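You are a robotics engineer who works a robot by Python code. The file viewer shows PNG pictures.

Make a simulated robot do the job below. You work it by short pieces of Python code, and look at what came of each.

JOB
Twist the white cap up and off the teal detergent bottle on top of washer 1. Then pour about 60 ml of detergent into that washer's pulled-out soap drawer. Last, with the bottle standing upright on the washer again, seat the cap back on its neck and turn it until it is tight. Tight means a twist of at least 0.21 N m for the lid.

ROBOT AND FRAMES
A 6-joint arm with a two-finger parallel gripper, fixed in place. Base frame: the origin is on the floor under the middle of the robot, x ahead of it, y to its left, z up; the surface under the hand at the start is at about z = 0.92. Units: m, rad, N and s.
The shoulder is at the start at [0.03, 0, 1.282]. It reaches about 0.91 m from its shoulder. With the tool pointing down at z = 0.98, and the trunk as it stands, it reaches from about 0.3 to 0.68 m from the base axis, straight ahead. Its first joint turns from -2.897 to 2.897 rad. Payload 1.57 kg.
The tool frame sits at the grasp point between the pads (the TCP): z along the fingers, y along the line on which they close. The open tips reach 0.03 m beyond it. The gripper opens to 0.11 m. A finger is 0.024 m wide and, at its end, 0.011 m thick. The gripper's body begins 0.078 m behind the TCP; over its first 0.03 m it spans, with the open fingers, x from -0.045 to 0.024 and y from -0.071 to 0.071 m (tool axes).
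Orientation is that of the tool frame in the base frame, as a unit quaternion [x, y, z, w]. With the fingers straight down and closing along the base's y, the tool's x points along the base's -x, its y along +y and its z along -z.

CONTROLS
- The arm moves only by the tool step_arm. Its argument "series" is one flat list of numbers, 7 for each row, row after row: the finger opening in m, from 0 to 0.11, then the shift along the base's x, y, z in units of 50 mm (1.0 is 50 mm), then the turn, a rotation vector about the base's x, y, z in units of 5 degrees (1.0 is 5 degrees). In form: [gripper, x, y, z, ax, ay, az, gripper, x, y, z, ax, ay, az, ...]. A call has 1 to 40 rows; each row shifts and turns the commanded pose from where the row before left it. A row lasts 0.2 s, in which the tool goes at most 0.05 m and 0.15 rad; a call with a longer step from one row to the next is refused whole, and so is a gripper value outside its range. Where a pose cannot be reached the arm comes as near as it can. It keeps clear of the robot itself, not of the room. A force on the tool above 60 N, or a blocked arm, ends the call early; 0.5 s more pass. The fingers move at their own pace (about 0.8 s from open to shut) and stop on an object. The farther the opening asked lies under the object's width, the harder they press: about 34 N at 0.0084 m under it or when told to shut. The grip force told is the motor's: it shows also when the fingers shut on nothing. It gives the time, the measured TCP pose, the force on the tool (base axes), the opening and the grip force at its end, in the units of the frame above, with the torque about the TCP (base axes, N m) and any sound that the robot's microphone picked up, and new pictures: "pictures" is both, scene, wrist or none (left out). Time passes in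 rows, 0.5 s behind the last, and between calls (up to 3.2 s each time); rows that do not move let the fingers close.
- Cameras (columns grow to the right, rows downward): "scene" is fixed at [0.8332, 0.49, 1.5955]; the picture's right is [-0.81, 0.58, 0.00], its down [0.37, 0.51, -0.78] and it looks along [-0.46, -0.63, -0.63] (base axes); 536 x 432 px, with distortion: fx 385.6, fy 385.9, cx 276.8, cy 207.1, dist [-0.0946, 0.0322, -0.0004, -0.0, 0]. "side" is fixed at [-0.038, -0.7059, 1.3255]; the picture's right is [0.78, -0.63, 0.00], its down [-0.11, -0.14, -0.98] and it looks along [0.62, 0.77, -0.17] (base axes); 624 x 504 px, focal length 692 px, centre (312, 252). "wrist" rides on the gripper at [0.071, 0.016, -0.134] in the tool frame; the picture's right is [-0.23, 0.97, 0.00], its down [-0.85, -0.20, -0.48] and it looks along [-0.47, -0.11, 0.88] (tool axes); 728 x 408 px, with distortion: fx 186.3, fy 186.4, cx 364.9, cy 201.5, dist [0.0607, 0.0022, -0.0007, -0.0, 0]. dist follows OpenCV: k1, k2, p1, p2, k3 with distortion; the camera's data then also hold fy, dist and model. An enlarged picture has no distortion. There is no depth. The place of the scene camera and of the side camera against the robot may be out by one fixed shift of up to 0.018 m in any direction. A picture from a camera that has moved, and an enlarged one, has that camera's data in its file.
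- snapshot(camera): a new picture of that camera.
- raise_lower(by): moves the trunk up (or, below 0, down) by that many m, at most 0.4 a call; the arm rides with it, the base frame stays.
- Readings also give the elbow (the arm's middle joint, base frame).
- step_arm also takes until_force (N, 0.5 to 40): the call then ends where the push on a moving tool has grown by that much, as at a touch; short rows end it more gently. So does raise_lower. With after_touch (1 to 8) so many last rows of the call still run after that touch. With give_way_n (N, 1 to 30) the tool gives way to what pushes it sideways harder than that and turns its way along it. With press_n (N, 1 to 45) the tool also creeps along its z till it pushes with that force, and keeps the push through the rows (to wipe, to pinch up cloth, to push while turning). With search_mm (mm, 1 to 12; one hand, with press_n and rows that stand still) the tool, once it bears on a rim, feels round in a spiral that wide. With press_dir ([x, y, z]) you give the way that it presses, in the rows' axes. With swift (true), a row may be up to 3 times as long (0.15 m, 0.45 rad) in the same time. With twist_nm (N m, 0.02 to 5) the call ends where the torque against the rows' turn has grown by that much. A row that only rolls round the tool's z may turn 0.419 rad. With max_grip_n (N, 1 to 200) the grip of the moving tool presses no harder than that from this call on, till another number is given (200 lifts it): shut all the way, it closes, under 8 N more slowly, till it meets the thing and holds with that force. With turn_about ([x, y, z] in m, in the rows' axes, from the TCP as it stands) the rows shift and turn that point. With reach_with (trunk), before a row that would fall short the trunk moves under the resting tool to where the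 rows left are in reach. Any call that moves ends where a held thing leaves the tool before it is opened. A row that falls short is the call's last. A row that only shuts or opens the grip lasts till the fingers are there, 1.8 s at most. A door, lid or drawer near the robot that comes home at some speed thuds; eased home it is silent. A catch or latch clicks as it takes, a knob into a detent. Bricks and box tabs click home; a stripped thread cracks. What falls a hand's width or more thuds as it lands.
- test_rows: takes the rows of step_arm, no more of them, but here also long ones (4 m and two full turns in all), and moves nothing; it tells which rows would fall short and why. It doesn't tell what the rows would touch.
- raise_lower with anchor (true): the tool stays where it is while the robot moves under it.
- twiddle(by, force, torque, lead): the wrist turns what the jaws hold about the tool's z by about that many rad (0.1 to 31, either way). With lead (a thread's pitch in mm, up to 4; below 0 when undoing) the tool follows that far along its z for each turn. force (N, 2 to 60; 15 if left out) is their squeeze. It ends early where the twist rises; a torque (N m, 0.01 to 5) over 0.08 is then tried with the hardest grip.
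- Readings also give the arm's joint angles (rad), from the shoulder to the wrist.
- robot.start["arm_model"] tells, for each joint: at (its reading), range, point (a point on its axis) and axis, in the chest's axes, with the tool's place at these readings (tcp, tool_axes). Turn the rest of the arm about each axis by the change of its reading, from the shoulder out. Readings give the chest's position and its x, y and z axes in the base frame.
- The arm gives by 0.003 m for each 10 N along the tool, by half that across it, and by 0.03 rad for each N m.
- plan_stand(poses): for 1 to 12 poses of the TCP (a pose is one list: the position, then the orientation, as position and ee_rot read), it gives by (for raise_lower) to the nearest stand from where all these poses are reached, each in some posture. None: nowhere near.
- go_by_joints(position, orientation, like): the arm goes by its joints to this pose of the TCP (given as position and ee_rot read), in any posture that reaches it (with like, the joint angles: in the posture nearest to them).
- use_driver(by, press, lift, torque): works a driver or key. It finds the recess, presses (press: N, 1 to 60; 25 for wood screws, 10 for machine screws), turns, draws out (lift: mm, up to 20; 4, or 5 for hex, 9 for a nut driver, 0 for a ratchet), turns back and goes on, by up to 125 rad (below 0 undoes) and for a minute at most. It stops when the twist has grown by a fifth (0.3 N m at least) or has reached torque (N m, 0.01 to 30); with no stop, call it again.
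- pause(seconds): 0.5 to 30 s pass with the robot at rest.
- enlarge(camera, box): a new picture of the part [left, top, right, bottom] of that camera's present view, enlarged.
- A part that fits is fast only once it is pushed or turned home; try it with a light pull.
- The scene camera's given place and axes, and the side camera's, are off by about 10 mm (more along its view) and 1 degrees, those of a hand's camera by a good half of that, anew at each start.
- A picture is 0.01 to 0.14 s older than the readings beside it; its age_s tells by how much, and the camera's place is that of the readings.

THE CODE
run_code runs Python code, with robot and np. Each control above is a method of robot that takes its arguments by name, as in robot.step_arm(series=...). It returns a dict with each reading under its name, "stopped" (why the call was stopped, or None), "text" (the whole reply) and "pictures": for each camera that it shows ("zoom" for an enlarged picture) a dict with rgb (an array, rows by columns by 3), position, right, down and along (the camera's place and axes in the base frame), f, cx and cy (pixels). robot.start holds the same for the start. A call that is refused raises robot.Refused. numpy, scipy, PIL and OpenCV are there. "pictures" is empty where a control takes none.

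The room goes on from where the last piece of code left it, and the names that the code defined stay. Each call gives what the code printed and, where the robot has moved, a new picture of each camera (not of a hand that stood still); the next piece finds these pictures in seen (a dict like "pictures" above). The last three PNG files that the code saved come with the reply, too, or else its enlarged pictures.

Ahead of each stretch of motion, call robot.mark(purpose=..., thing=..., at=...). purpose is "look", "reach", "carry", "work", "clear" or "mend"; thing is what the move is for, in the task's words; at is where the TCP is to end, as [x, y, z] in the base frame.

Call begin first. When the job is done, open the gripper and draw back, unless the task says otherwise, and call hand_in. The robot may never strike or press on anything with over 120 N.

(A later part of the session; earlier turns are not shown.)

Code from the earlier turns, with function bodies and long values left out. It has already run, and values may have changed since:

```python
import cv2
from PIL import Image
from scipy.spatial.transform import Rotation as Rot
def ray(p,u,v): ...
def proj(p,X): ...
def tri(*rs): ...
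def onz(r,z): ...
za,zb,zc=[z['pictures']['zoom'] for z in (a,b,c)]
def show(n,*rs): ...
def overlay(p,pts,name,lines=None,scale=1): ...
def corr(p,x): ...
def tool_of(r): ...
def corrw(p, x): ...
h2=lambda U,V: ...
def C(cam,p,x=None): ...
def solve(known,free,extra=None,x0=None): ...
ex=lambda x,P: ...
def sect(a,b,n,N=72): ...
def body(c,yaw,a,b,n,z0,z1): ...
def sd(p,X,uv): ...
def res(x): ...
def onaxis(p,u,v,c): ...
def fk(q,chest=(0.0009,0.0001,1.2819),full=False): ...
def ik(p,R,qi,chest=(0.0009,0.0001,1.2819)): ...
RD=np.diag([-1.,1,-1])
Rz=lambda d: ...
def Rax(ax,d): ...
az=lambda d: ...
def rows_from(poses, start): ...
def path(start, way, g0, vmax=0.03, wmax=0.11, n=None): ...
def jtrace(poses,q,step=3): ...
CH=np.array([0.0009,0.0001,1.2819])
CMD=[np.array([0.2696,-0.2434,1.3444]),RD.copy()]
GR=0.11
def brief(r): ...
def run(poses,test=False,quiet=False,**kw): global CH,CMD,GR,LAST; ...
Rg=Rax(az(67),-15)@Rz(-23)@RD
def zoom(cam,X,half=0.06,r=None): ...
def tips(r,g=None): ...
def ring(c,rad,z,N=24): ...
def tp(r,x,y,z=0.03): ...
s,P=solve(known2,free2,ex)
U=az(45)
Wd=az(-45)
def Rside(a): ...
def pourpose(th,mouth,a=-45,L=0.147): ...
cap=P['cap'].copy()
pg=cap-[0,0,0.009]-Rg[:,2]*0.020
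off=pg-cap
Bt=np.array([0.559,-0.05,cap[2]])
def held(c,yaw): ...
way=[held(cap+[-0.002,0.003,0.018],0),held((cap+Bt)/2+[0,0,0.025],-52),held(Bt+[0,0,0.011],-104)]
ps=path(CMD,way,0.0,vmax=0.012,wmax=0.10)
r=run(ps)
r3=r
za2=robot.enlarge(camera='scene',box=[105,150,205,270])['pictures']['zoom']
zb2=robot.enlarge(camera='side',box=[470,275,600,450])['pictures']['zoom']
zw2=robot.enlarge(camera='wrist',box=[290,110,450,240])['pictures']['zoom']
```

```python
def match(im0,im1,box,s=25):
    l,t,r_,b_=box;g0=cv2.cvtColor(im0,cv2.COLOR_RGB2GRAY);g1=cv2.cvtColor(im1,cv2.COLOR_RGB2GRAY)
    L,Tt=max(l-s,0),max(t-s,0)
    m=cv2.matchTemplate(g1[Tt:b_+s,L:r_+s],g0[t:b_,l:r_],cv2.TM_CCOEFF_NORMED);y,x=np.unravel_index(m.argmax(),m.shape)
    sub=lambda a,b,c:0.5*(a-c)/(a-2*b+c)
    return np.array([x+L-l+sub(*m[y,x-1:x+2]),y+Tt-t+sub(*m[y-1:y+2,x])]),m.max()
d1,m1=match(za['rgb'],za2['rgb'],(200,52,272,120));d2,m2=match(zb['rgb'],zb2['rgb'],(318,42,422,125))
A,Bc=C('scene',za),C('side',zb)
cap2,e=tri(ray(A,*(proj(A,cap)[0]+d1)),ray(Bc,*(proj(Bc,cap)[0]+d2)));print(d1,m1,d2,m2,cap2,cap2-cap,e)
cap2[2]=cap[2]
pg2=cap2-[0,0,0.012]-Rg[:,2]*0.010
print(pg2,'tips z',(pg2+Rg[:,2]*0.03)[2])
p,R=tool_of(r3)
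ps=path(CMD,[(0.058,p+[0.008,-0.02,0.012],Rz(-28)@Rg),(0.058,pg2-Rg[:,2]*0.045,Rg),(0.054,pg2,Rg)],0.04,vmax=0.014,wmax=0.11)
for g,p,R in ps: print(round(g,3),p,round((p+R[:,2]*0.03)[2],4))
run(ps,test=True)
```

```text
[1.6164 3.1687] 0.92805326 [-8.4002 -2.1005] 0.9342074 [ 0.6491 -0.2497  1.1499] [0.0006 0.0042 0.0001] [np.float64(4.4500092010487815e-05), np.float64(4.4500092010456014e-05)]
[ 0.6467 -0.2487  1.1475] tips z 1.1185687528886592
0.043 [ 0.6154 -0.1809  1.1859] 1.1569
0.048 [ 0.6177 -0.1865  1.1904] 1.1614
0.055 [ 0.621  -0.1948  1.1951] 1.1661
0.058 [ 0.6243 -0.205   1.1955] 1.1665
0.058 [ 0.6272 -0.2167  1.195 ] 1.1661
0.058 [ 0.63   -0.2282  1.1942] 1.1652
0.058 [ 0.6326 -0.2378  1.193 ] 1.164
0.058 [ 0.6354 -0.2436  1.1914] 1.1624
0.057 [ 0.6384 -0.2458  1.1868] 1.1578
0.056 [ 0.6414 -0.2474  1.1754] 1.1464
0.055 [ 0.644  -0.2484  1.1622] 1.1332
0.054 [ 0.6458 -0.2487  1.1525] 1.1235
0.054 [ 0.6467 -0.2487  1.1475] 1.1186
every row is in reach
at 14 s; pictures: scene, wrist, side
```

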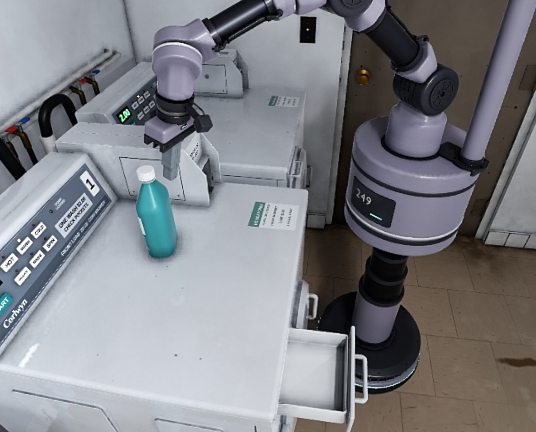

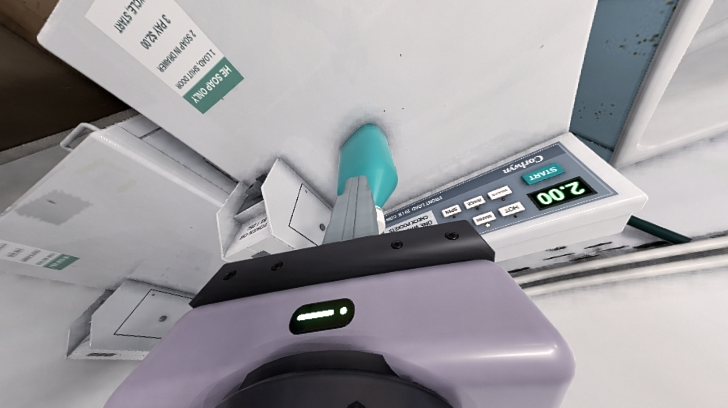

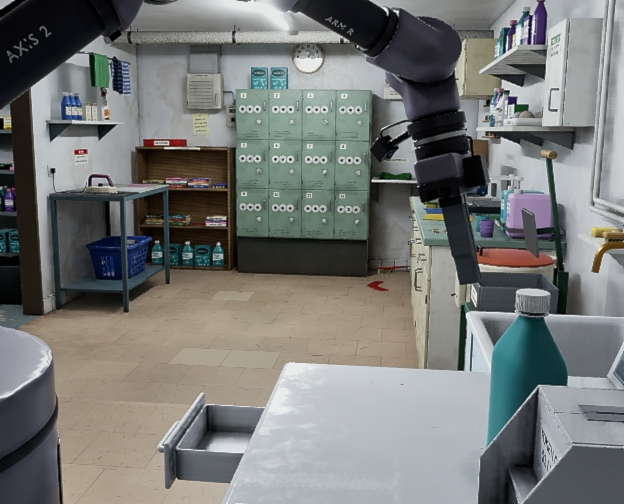

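```python
pg2=cap2-[0,0,0.012]-Rg[:,2]*0.0125
p,R=tool_of(r3)
ps=path(CMD,[(0.058,p+[0.008,-0.02,0.012],Rz(-28)@Rg),(0.058,pg2-Rg[:,2]*0.043,Rg),(0.054,pg2,Rg)],0.04,vmax=0.014,wmax=0.11)
robot.mark(purpose='mend',thing='white cap of the detergent bottle',at=list(map(float,pg2)))
r=run(ps+[(0.054,pg2,Rg),(0.0,pg2,Rg)]);r4=r
Za=zoom('side',cap2+[0,0,-0.01],0.04)
robot.mark(purpose='carry',thing='teal detergent bottle',at=list(map(float,pg2+[0,0,0.006])))
r=run([(0.0,pg2+[0,0,0.002*k],Rg) for k in (1,2,3)]+[(0.0,pg2+[0,0,0.006],Rg)]*3);r5=r
Zb=zoom('side',cap2+[0,0,-0.01],0.04)
Image.fromarray(np.hstack([Za['rgb'],Zb['rgb']])).save('a.png')
```

```text
time_s: 18.5
position: [0.6467, -0.2469, 1.1516]
ee_rot: [0.197, 0.971, -0.027, 0.131]
wrist_force: [-0.4, -2.4, 0.3]
mean force: [-0.49, -0.7, 0.21]
wrist_torque: [-0.03, 0.02, -0.01]
grip_width: 0.0364
gripper_force: 34.0
joint angles: [0.379, 0.901, 0.0, 1.042, -0.302, 1.091, -0.271]
joints allow a turn about the tool's z of: [3.142, -2.618]
chest position: [0.0009, -0.0009, 1.2808]
stopped None err [0.0006 0.0015 0.0016] 0.38
time_s: 19.8
position: [0.6459, -0.2478, 1.1522]
ee_rot: [0.197, 0.972, -0.026, 0.128]
wrist_force: [0.4, 0.1, -10.5]
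mean force: [0.37, -0.09, -11.0]
wrist_torque: [0.0, 0.01, 0.02]
grip_width: 0.0363
gripper_force: 34.2
joint angles: [0.379, 0.902, 0.0, 1.03, -0.305, 1.108, -0.276]
joints allow a turn about the tool's z of: [3.142, -2.618]
chest position: [0.0009, -0.0008, 1.2816]
stopped None err [-0.0002  0.0006 -0.0038] 0.09
at 20 s; pictures: scene, wrist, side, a.png
```

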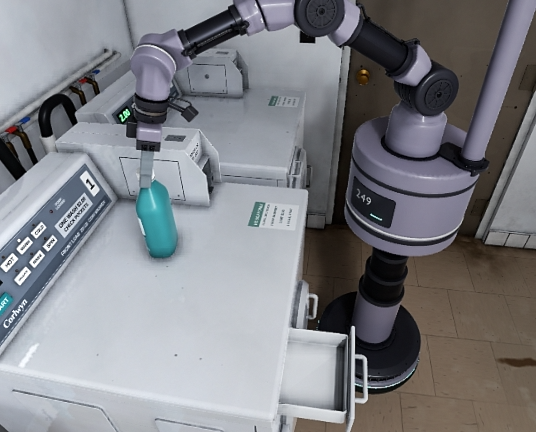

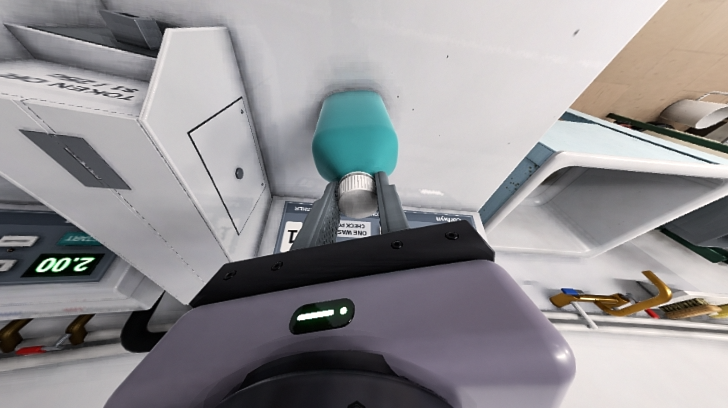

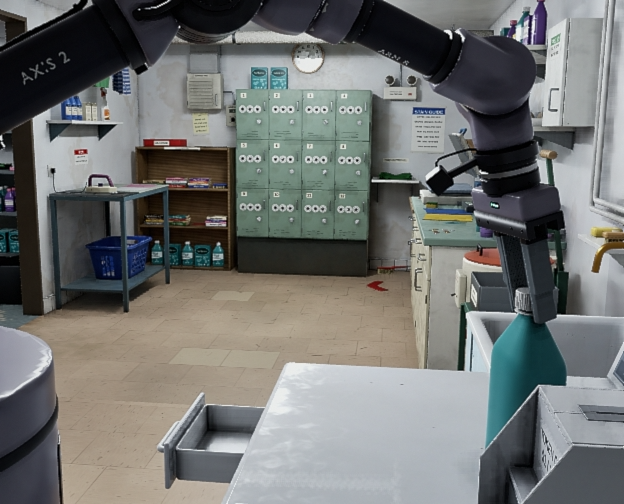

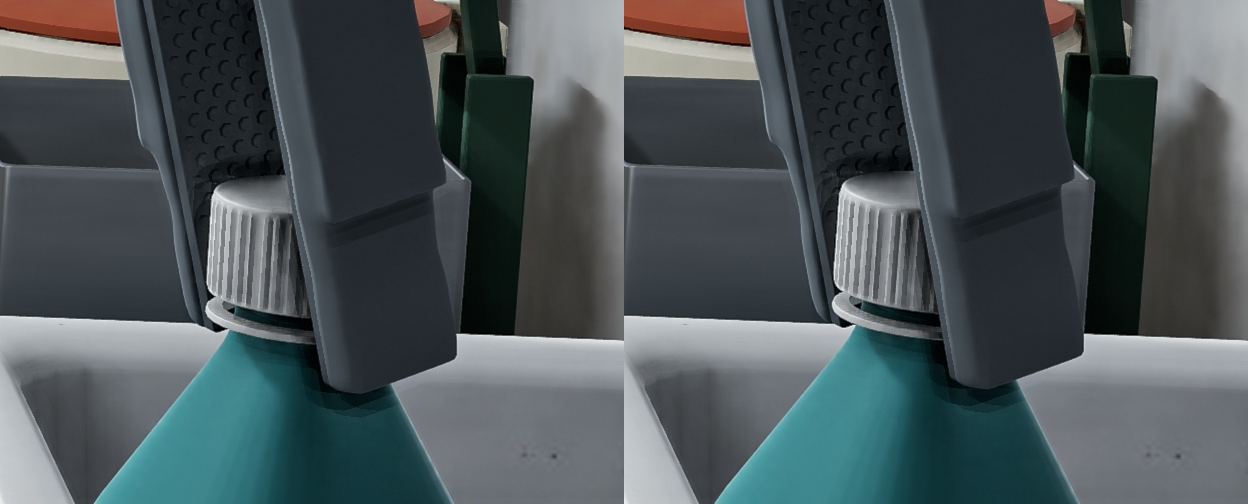

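```python
w0=robot.enlarge(camera='wrist',box=[310,150,410,230])['pictures']['zoom']
robot.mark(purpose='carry',thing='teal detergent bottle',at=list(map(float,pg2+[0,0,0.012])))
r=run([(0.0,pg2+[0,0,0.006+0.002*k],Rg) for k in (1,2,3)]+[(0.0,pg2+[0,0,0.012],Rg)]*4);r6=r
Zc=zoom('side',cap2+[0,0,-0.01],0.04)
w1=robot.enlarge(camera='wrist',box=[310,150,410,230])['pictures']['zoom']
Image.fromarray(np.hstack([Zb['rgb'],Zc['rgb']])).save('a.png')
Image.fromarray(np.hstack([w0['rgb'],w1['rgb']])).save('b.png')
print(match(Zb['rgb'],Zc['rgb'],(210,180,270,335),40),match(Zb['rgb'],Zc['rgb'],(320,200,460,390),40),Zb['f'])
```

```text
time_s: 22.0
position: [0.6457, -0.2453, 1.1626]
ee_rot: [0.197, 0.972, -0.026, 0.128]
wrist_force: [-1.1, -0.7, -11.5]
mean force: [0.12, 0.15, -10.99]
wrist_torque: [0.02, 0.04, 0.04]
grip_width: 0.0363
gripper_force: 34.0
joint angles: [0.379, 0.887, 0.0, 1.028, -0.312, 1.129, -0.283]
joints allow a turn about the tool's z of: [3.142, -2.618]
chest position: [0.0007, -0.0007, 1.2817]
stopped None err [-0.0004  0.0031  0.0006] 0.09
(array([ -6.7546, -25.2954]), np.float32(0.49317244)) (array([ -1.6074, -34.2693]), np.float32(0.7498293)) 4154.2
at 22 s; pictures: scene, wrist, side, a.png, b.png
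```

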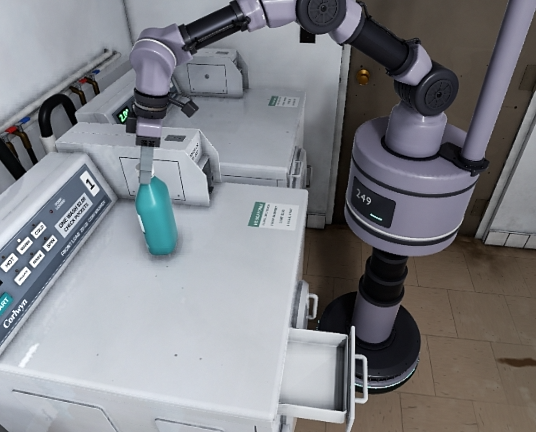

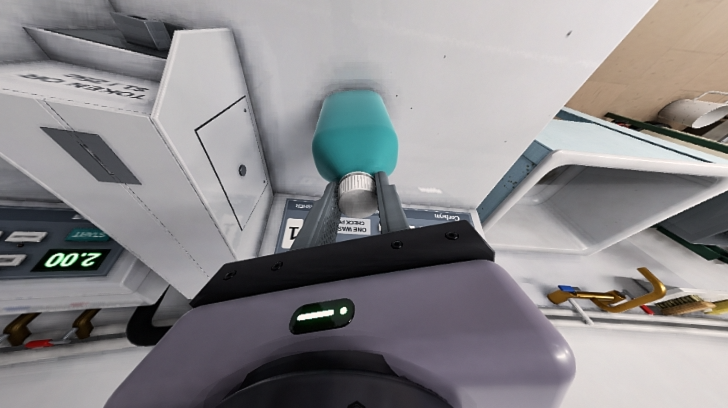

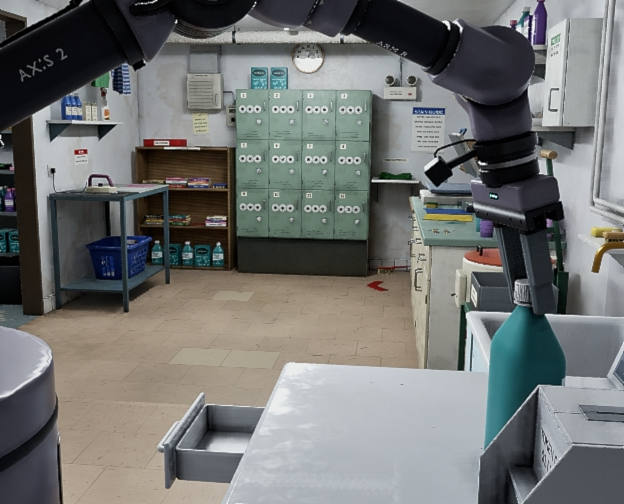

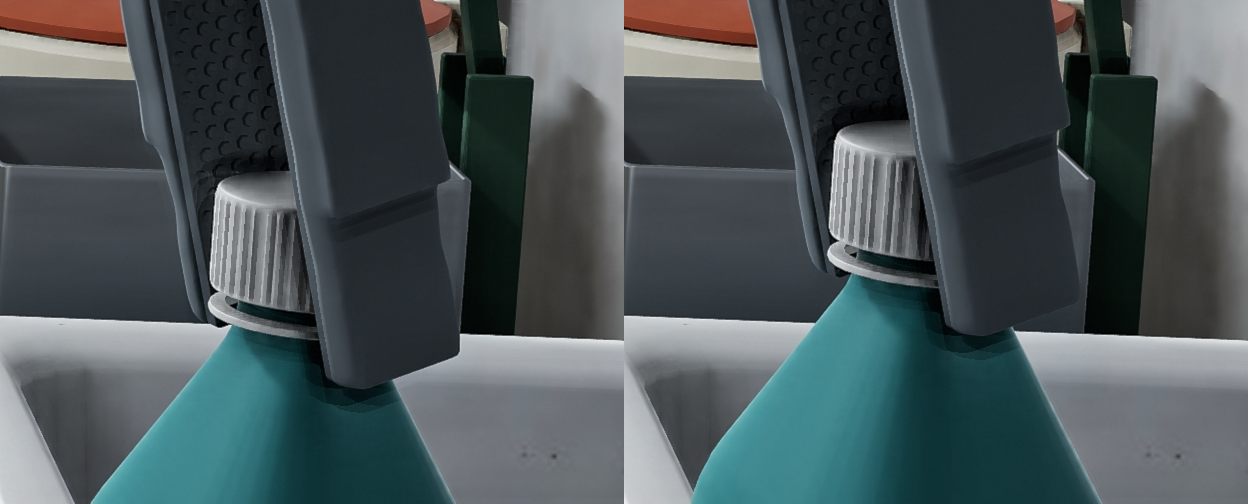

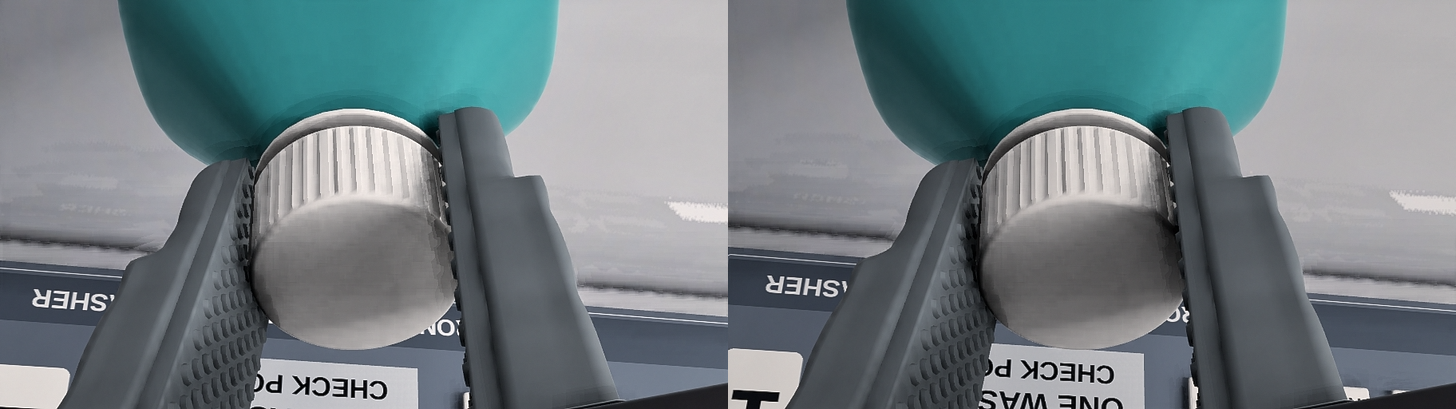

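```python
print(match(w0['rgb'],w1['rgb'],(270,100,430,230),15))
p,R=tool_of(r6);CMD=[p.copy(),Rg.copy()]
c0=cap2+[0,0.002,0.011];off=p-c0
def held(c,yaw): return (0.0,np.array(c)+Rz(yaw)@off,Rz(yaw)@Rg)
Bt=np.array([0.559,-0.05,cap[2]])
way=[held((c0+Bt)/2*[1,1,0]+[0,0,cap[2]+0.015],-52),held(Bt+[0,0,0.010],-104)]
ps=path(CMD,way,0.0,vmax=0.009,wmax=0.075,n=32)
robot.mark(purpose='carry',thing='teal detergent bottle',at=list(map(float,held(Bt,-104)[1])))
r=run(ps);r7=r
w2=robot.enlarge(camera='wrist',box=[310,150,410,230])['pictures']['zoom']
Z3={c:zoom(c,Bt+[0,0,-0.10],0.15) for c in('scene','side')}
```

```text
(array([-0.0001, -0.0654]), np.float32(0.9918334))
time_s: 28.8
position: [0.5639, -0.0497, 1.1617]
ee_rot: [0.887, 0.443, -0.117, 0.058]
wrist_force: [-0.4, 0.3, -11.0]
wrist_torque: [0.04, -0.01, 0.02]
grip_width: 0.0363
gripper_force: 34.2
joint angles: [-0.003, 0.784, 0.0, 1.227, -0.668, 1.545, 1.841]
joints allow a turn about the tool's z of: [1.047, -4.712]
chest position: [0.0006, -0.0006, 1.2817]
stopped None err [ 0.0017 -0.0024  0.0001] 0.09
at 29 s; pictures: scene, wrist, side, 060_zoom.png, 061_zoom.png, 062_zoom.png
```

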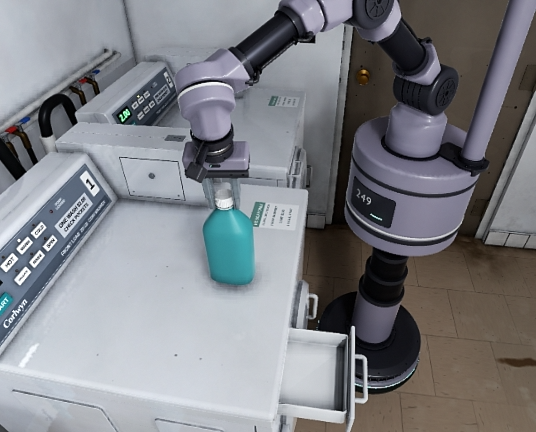

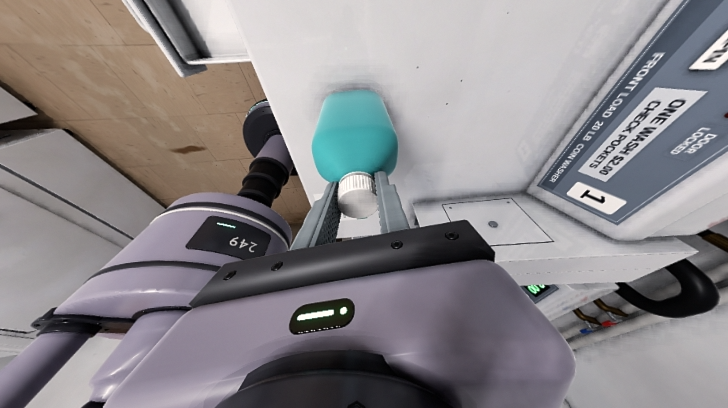

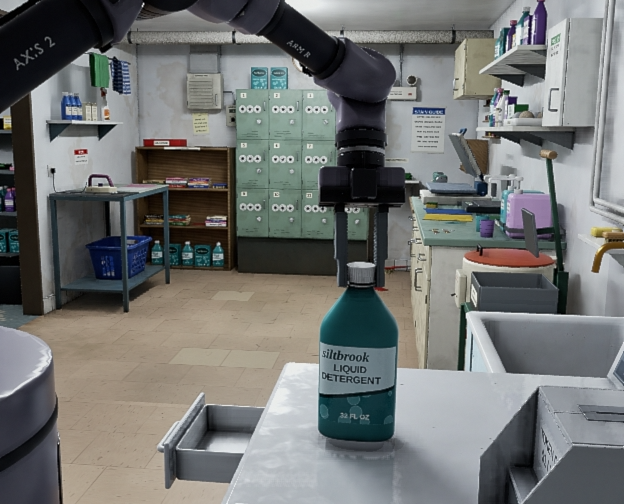

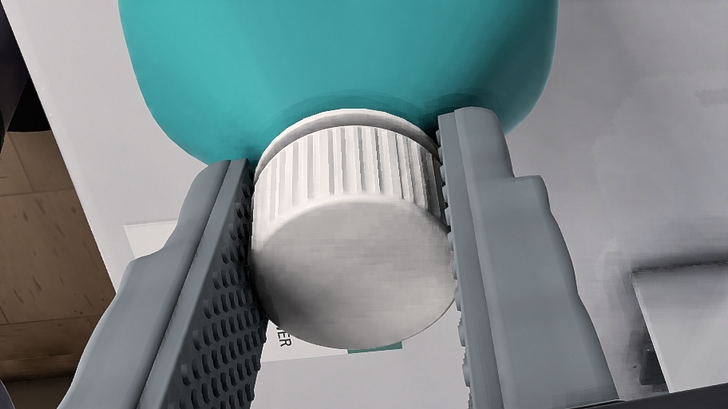

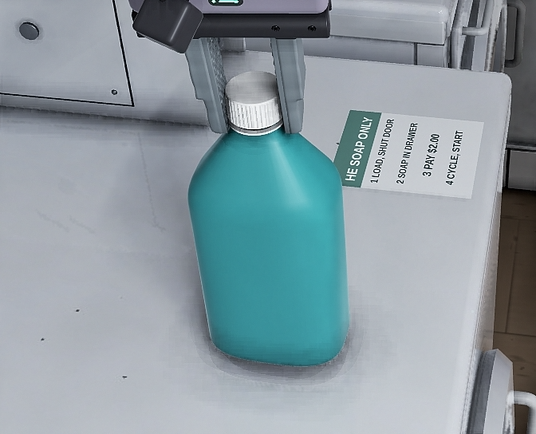

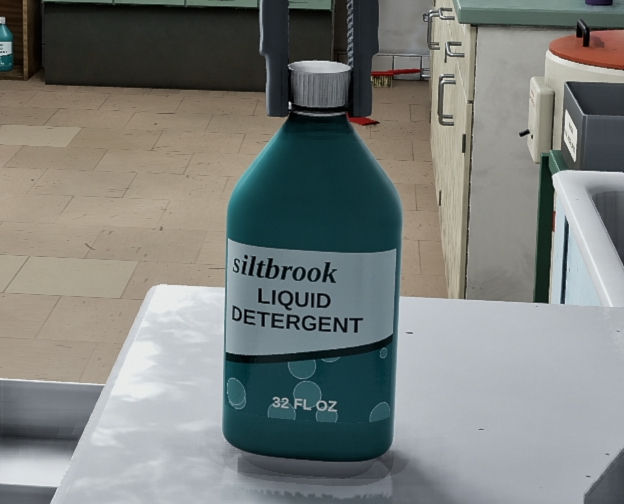

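```python
p,R=CMD
robot.mark(purpose='carry',thing='teal detergent bottle',at=list(map(float,p-[0,0,0.011])))
r=run([(0.0,p-[0,0,0.002*k],R) for k in range(1,10)],until_force=7);r8=r
Z4={c:zoom(c,Bt+[0,0,-0.01],0.04) for c in('scene','side')}
w3=robot.enlarge(camera='wrist',box=[310,150,410,230])['pictures']['zoom']
```

```text
time_s: 31.0
position: [0.564, -0.049, 1.1521]
ee_rot: [0.887, 0.443, -0.118, 0.058]
wrist_force: [0.0, 0.9, -8.9]
wrist_torque: [0.05, 0.04, -0.04]
grip_width: 0.0363
gripper_force: 34.1
joint angles: [-0.002, 0.799, 0.0, 1.232, -0.66, 1.52, 1.854]
joints allow a turn about the tool's z of: [1.047, -4.712]
chest position: [-0.0003, 0.0004, 1.2811]
stopped in row 8: the force on the tool changed by as much as was asked; the commanded pose now lies on the row's line, as far along as the tool got
stopped stopped in row 8: the force on the tool changed by as much as was asked; the commanded pose now lies on the row's line, as far along as the tool got err [ 0.0018 -0.0017  0.0085] 0.16
at 31 s; pictures: scene, wrist, side, 065_zoom.png, 066_zoom.png, 067_zoom.png
```

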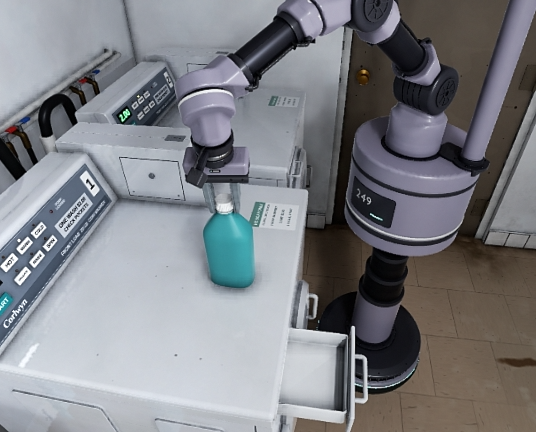

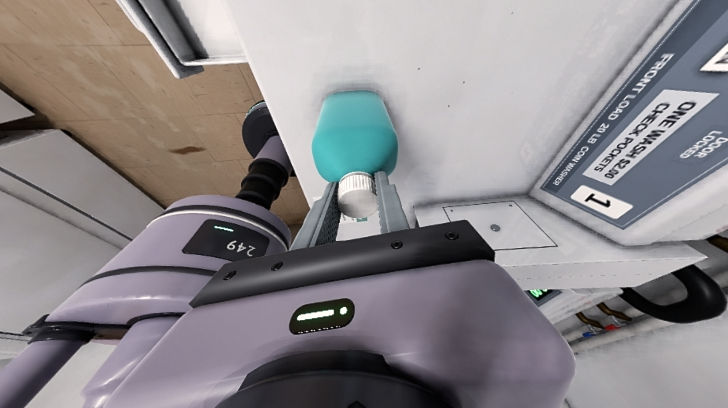

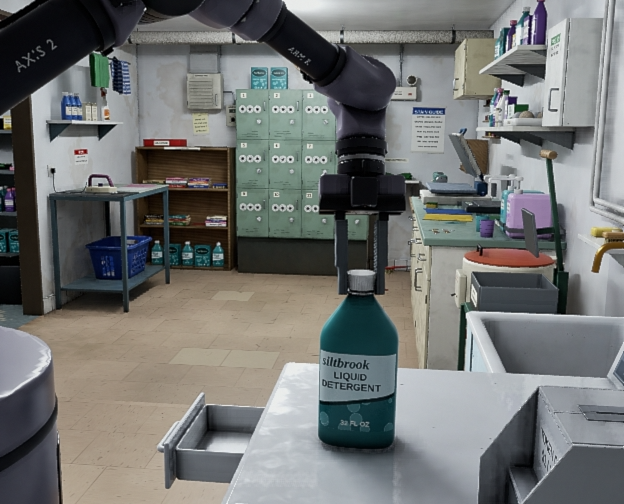

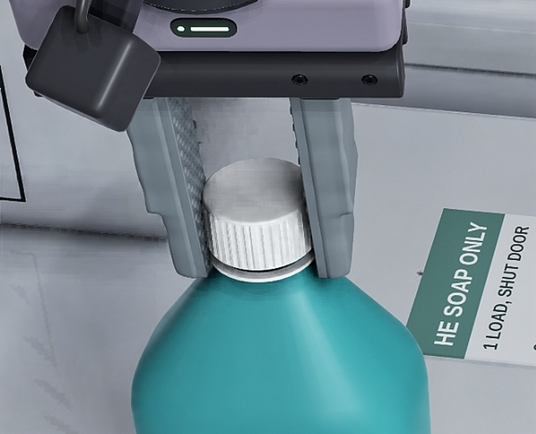

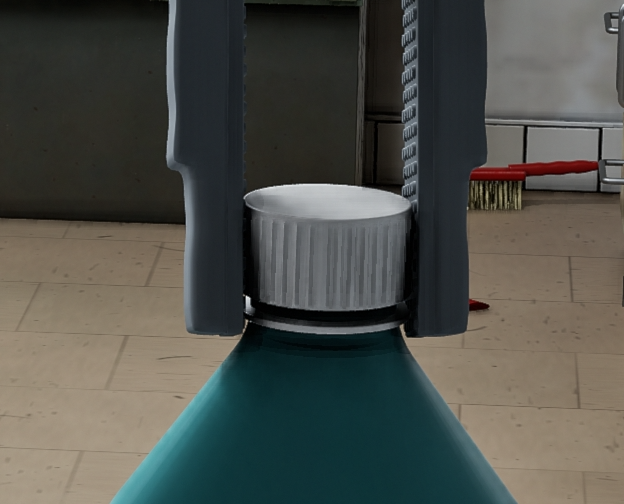

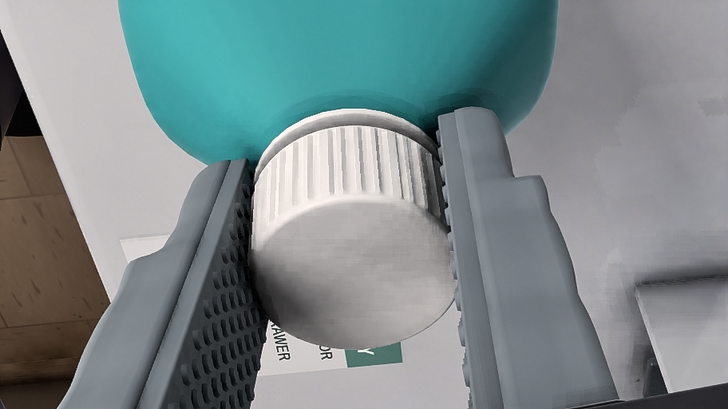

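```python
c3=show('cap',ray(C('scene',Z4['scene']),257,190),ray(C('side',Z4['side']),328,202),ray(C('wrist',w3),352,272))
p,R=tool_of(r8)
print('from grip',p-Rz(-104)@off)
CMD=[p.copy(),Rz(-104)@Rg]
Ru=Rz(-186)@RD
pu=np.array([c3[0],c3[1],1.160])
ps=[(0.0,p-[0,0,0.0015],CMD[1]),(0.0,p-[0,0,0.003],CMD[1]),(0.058,p-[0,0,0.003],CMD[1])]
ps+=path(ps[-1][1:],[(0.058,pu,Ru)],0.058,wmax=0.13)
run(ps,test=True)
robot.mark(purpose='reach',thing='white cap of the detergent bottle',at=list(map(float,pu)))
r=run(ps);r9=r
Z5={c:zoom(c,c3+[0,0,-0.005],0.04) for c in('scene','side')}
Z5['wrist']=robot.enlarge(camera='wrist',box=[310,150,410,230])['pictures']['zoom']
for c in Z5: overlay(C(c,Z5[c]),np.vstack([tips(r),ring(c3,0.018,1.150)]),f'o_{c}.png',scale=2)
```

```text
cap [ 0.5627 -0.052   1.1511] [0.001  0.001  0.0019]
from grip [ 0.5608 -0.0517  1.1504]
every row is in reach
time_s: 35.5
position: [0.5623, -0.0506, 1.1587]
ee_rot: [0.999, -0.052, -0.001, 0.001]
wrist_force: [0.5, 0.1, -0.2]
wrist_torque: [-0.01, 0.0, 0.03]
grip_width: 0.0581
gripper_force: 0.0
joint angles: [0.094, 0.674, 0.0, 1.415, -0.344, 1.241, 2.808]
joints allow a turn about the tool's z of: [0.175, -5.76]
chest position: [-0.0007, 0.0004, 1.2812]
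stopped None err [-0.0004  0.0014 -0.0013] 0.17
at 36 s; pictures: scene, wrist, side, o_scene.png, o_side.png, o_wrist.png
```

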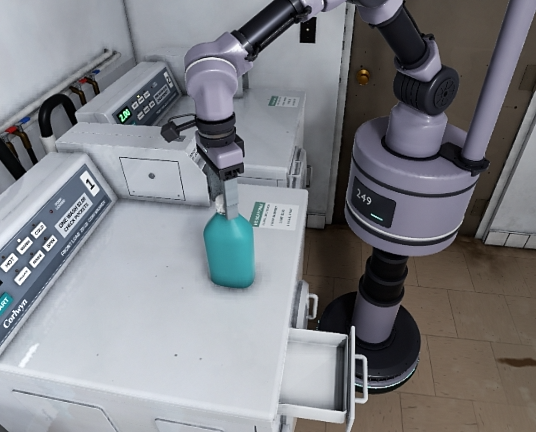

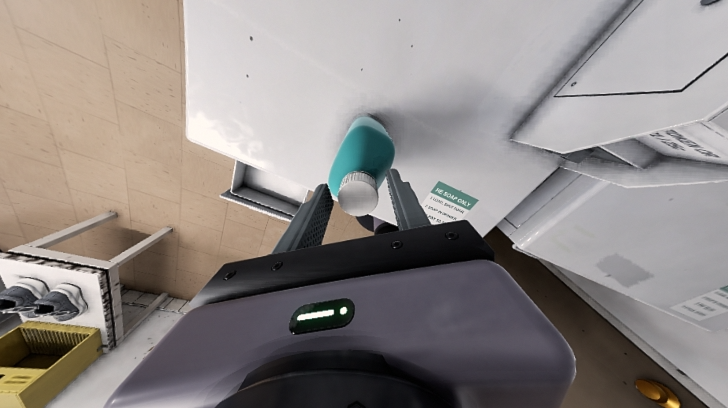

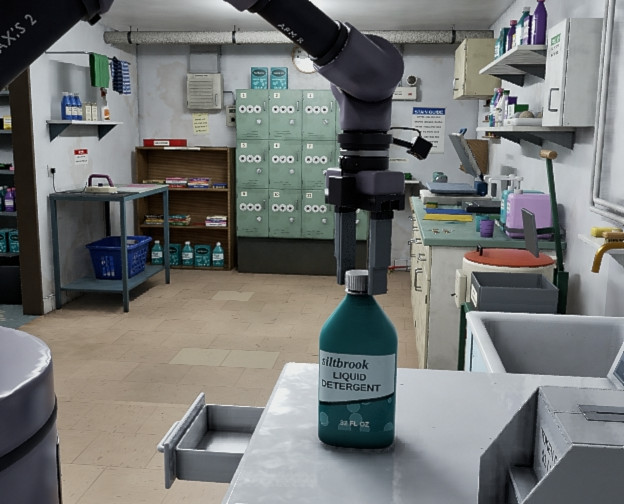

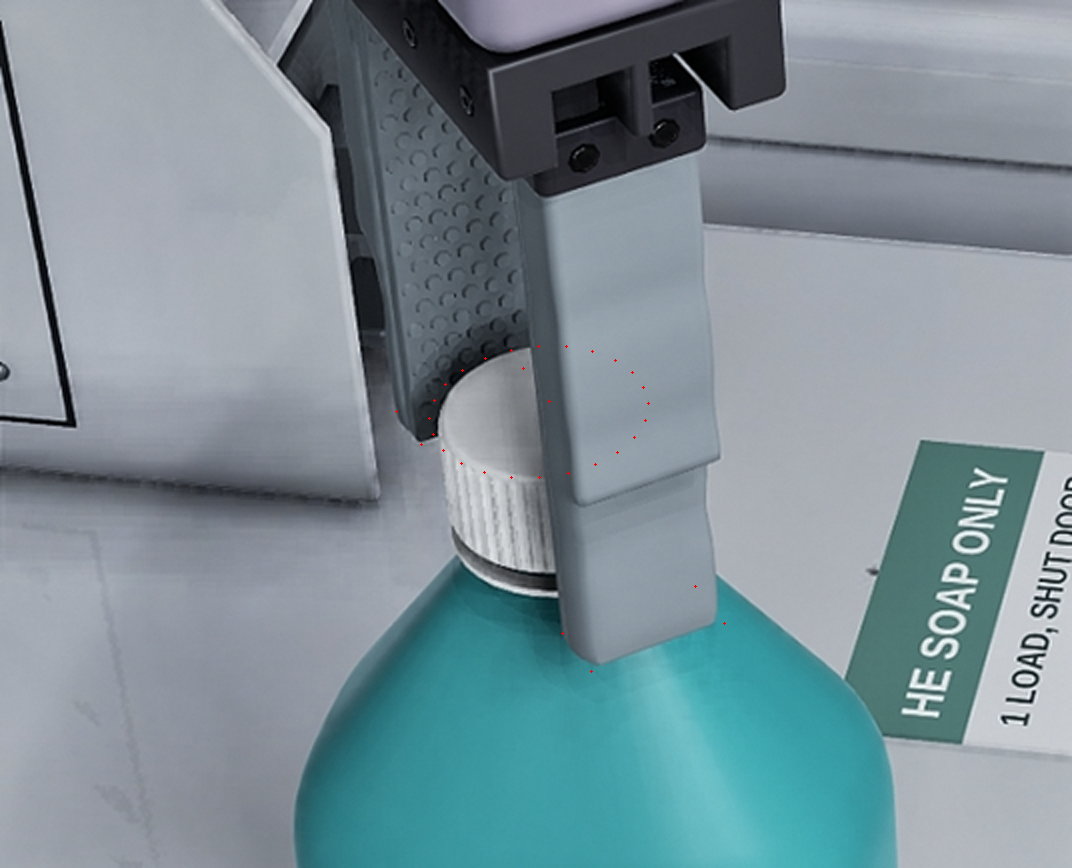

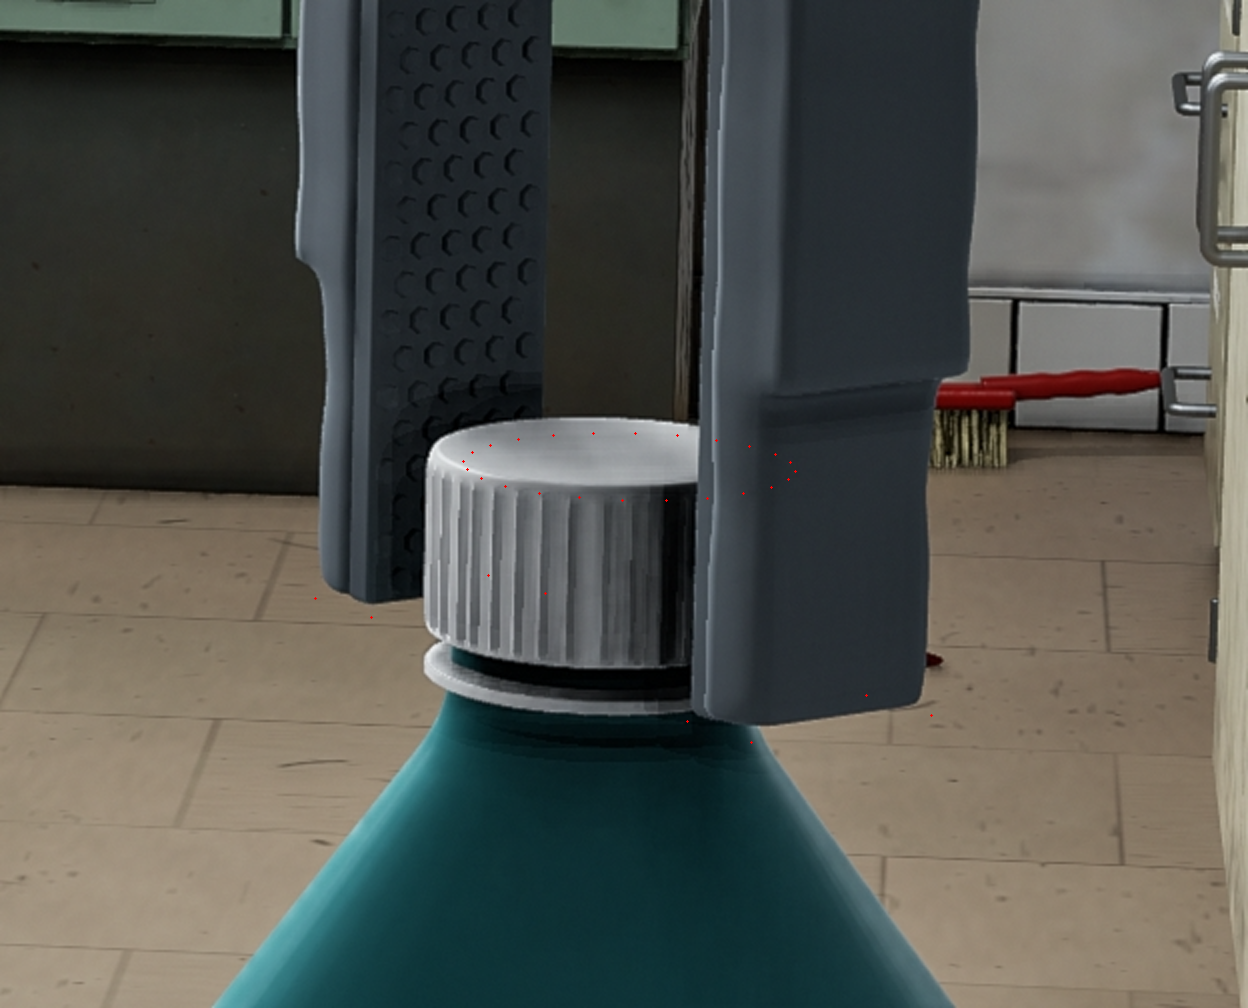

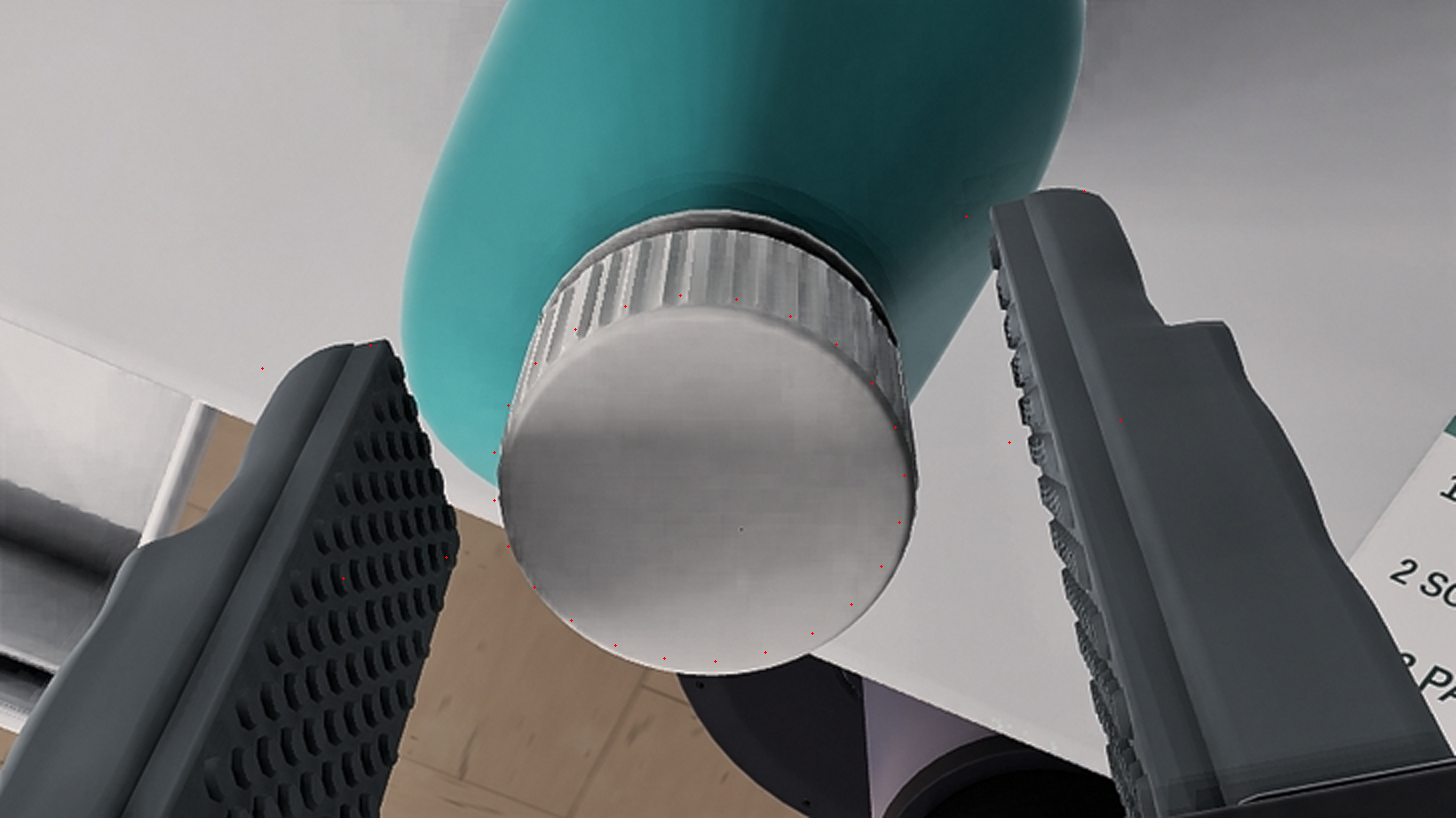

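```python
neck=np.array([0.5608,-0.0507])
pc=CMD[0]+[-0.0015,0,-0.0070]
robot.mark(purpose='reach',thing='white cap of the detergent bottle',at=list(map(float,pc)))
r=run([(0.05,(CMD[0]+pc)/2,Ru),(0.046,pc,Ru),(0.046,pc,Ru),(0.0,pc,Ru)]);r10=r
sb0=zoom('side',np.r_[neck,1.05],0.15)
w4=robot.enlarge(camera='wrist',box=[310,150,410,230])['pictures']['zoom']
robot.mark(purpose='work',thing='white cap of the detergent bottle',at=list(map(float,pc)))
p,R=CMD
ps=[(0.0,p,R)]*3+[(0.0,p,Rz(3.125*k)@R) for k in range(1,9)]
r=run(ps,press_n=20);r11=r
sb1=zoom('side',np.r_[neck,1.05],0.15)
w5=robot.enlarge(camera='wrist',box=[310,150,410,230])['pictures']['zoom']
Image.fromarray(np.hstack([sb0['rgb'],sb1['rgb']])).save('a.png')
Image.fromarray(np.hstack([w4['rgb'],w5['rgb']])).save('b.png')
```

```text
time_s: 37.2
position: [0.5614, -0.0515, 1.1513]
ee_rot: [0.999, -0.051, -0.001, 0.001]
wrist_force: [1.0, 1.0, -0.3]
mean force: [0.65, 0.8, -0.03]
wrist_torque: [0.01, -0.01, 0.05]
grip_width: 0.0367
gripper_force: 33.4
joint angles: [0.094, 0.677, 0.0, 1.433, -0.335, 1.215, 2.815]
joints allow a turn about the tool's z of: [0.175, -5.76]
chest position: [-0.0008, 0.0006, 1.2812]
stopped None err [ 0.0002  0.0005 -0.0017] 0.22
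time_s: 39.8
position: [0.5612, -0.0522, 1.1514]
ee_rot: [0.987, 0.161, -0.001, -0.001]
wrist_force: [-1.1, -1.6, 19.1]
wrist_torque: [0.02, 0.22, -0.32]
grip_width: 0.0367
gripper_force: 34.0
joint angles: [0.098, 0.682, 0.0, 1.426, -0.333, 1.218, 2.386]
joints allow a turn about the tool's z of: [0.524, -5.411]
chest position: [-0.0025, 0.0, 1.281]
stopped None err [ 0.     -0.0002 -0.0016] 0.5
at 40 s; pictures: scene, wrist, side, a.png, b.png
```

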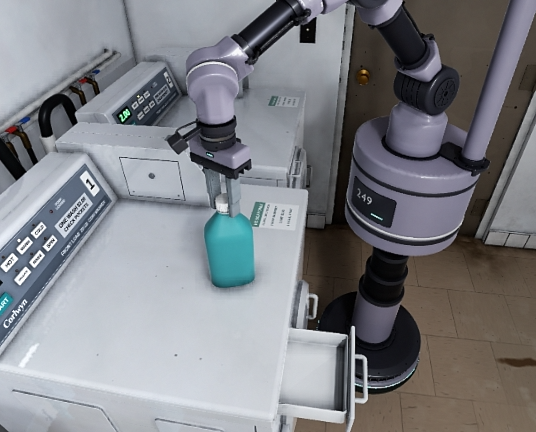

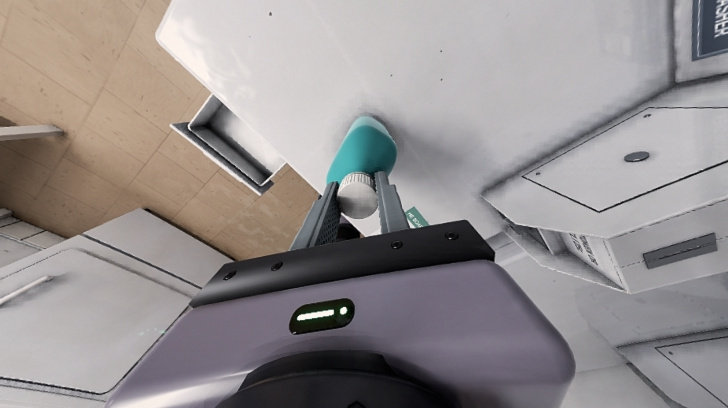

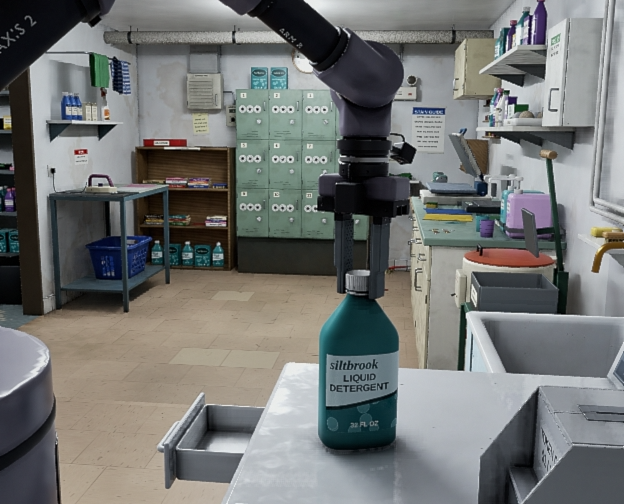

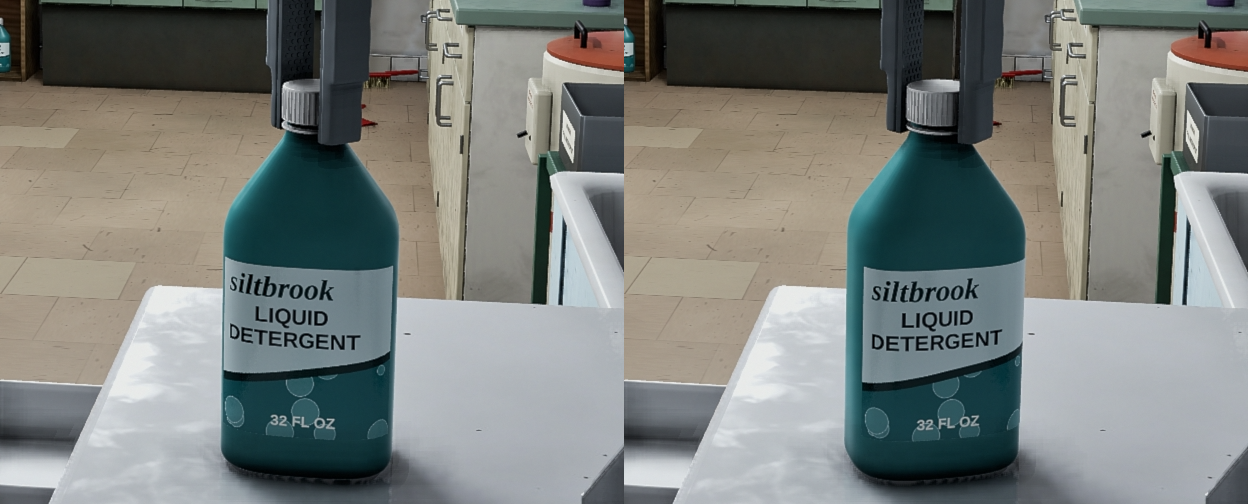

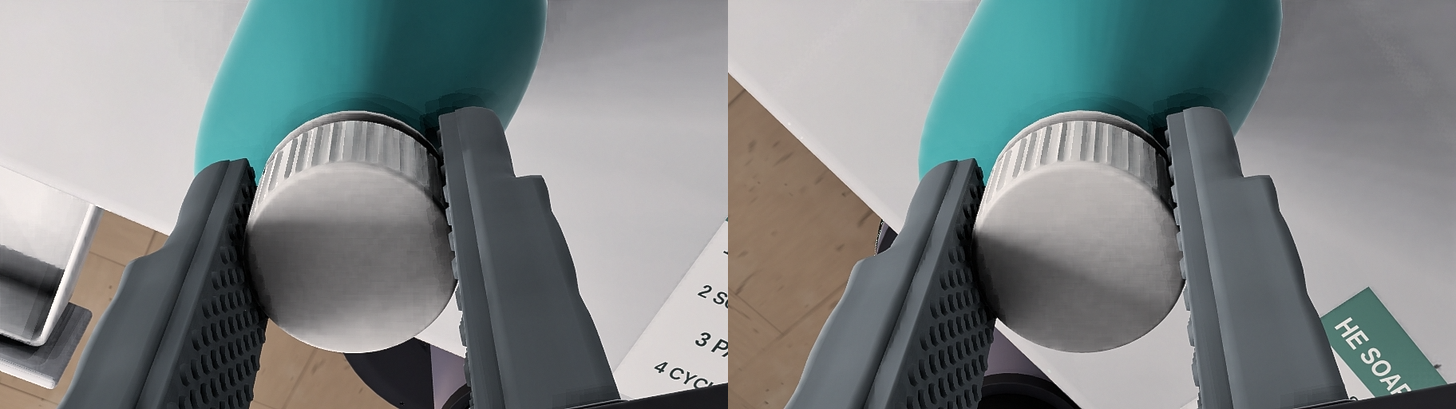

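```python
def allik(p,R):
    out=[]
    for q5 in (-2.5,-1,1,2.5):
      for q6 in(-1.6,1.6):
        q,e=ik(p,R,[-0.3,1.2,0,1.8,q5,q6,0],CH)
        q=(q+np.pi)%(2*np.pi)-np.pi
        if e<1e-5 and q[3]>0 and abs(q[0])<1.7 and not any(np.allclose(q,o,atol=1e-2) for o in out): out.append(q)
    return out
for a_ in (-20,-30,-45,-55):
    for pit in (0,):
        R=Rax(az(a_+90),pit)@Rside(a_)
        print(a_,pit,[np.round(q,2) for q in allik(np.r_[neck,1.0],R)])
print('pour',[np.round(q,2) for q in allik(*pourpose(70,0.52*U+0.22*Wd+[0,0,0.97]))])
print('capdown',[np.round(q,2) for q in allik([0.44,-0.2,0.945],Rz(135)@RD)])
```

```text
-20 0 [array([-0.11,  1.36,  0.  ,  2.01,  2.82,  2.22, -0.69]), array([-0.11,  1.36,  0.  ,  2.01,  1.26, -2.22, -2.25])]
-30 0 [array([-0.22,  1.36,  0.  ,  1.94, -3.1 ,  2.08, -0.6 ]), array([-0.22,  1.36,  0.  ,  1.94,  1.45, -2.08, -2.33])]
-45 0 [array([-0.32,  1.36,  0.  ,  1.78, -2.65,  1.91, -0.62]), array([-0.32,  1.36,  0.  ,  1.78,  1.72, -1.91, -2.53])]
-55 0 [array([-0.36,  1.38,  0.  ,  1.63, -2.41,  1.87, -0.72]), array([-0.36,  1.38,  0.  ,  1.63,  1.92, -1.87, -2.67])]
pour [array([-0.9 ,  1.59,  0.  ,  1.6 ,  2.3 , -1.9 ,  2.58]), array([-0.9 ,  1.59,  0.  ,  1.6 , -2.07,  1.9 , -1.79])]
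capdown [array([ 0.45,  0.91,  0.  ,  1.8 , -3.02, -0.49,  0.46]), array([ 0.45,  0.91,  0.  ,  1.8 , -0.13,  0.49, -2.93])]
at 40 s; pictures: none, as the robot has not moved
```

```python
p,R=CMD
robot.mark(purpose='mend',thing='teal detergent bottle',at=list(map(float,p)))
r=run([(0.0,p,R)]*3+[(0.0,p,Rz(-4.5*k)@R) for k in range(1,7)],press_n=1);r12=r
sb2=zoom('side',np.r_[neck,1.05],0.15)
w6=robot.enlarge(camera='wrist',box=[310,150,410,230])['pictures']['zoom']
p,R=CMD
robot.mark(purpose='work',thing='white cap of the detergent bottle',at=list(map(float,p)))
r=run([(0.0,p,R)]*5+[(0.0,p,Rz(2.5*k)@R) for k in range(1,7)],press_n=42);r13=r
sb3=zoom('side',np.r_[neck,1.05],0.15)
w7=robot.enlarge(camera='wrist',box=[310,150,410,230])['pictures']['zoom']
Image.fromarray(np.hstack([sb2['rgb'],sb3['rgb']])).save('a.png')
Image.fromarray(np.hstack([w6['rgb'],w7['rgb']])).save('b.png')
```

```text
time_s: 41.9
position: [0.5615, -0.0517, 1.1515]
ee_rot: [0.998, -0.066, -0.002, -0.001]
wrist_force: [0.2, 0.2, 0.0]
wrist_torque: [0.01, 0.03, 0.1]
grip_width: 0.0367
gripper_force: 33.9
joint angles: [0.096, 0.677, 0.0, 1.433, -0.333, 1.215, 2.843]
joints allow a turn about the tool's z of: [0.175, -5.76]
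chest position: [-0.0004, 0.0002, 1.2817]
stopped None err [0.0003 0.0005 0.0001] 0.92
time_s: 44.5
position: [0.5607, -0.0514, 1.1509]
ee_rot: [0.998, 0.056, 0.005, 0.001]
wrist_force: [1.6, 0.6, 41.9]
wrist_torque: [0.04, 0.06, -0.28]
grip_width: 0.0367
gripper_force: 33.9
joint angles: [0.094, 0.679, 0.0, 1.436, -0.33, 1.196, 2.604]
joints allow a turn about the tool's z of: [0.349, -5.585]
chest position: [-0.0036, -0.0004, 1.2811]
stopped None err [-0.0008  0.0003 -0.0006] 1.31
at 44 s; pictures: scene, wrist, side, a.png, b.png
```

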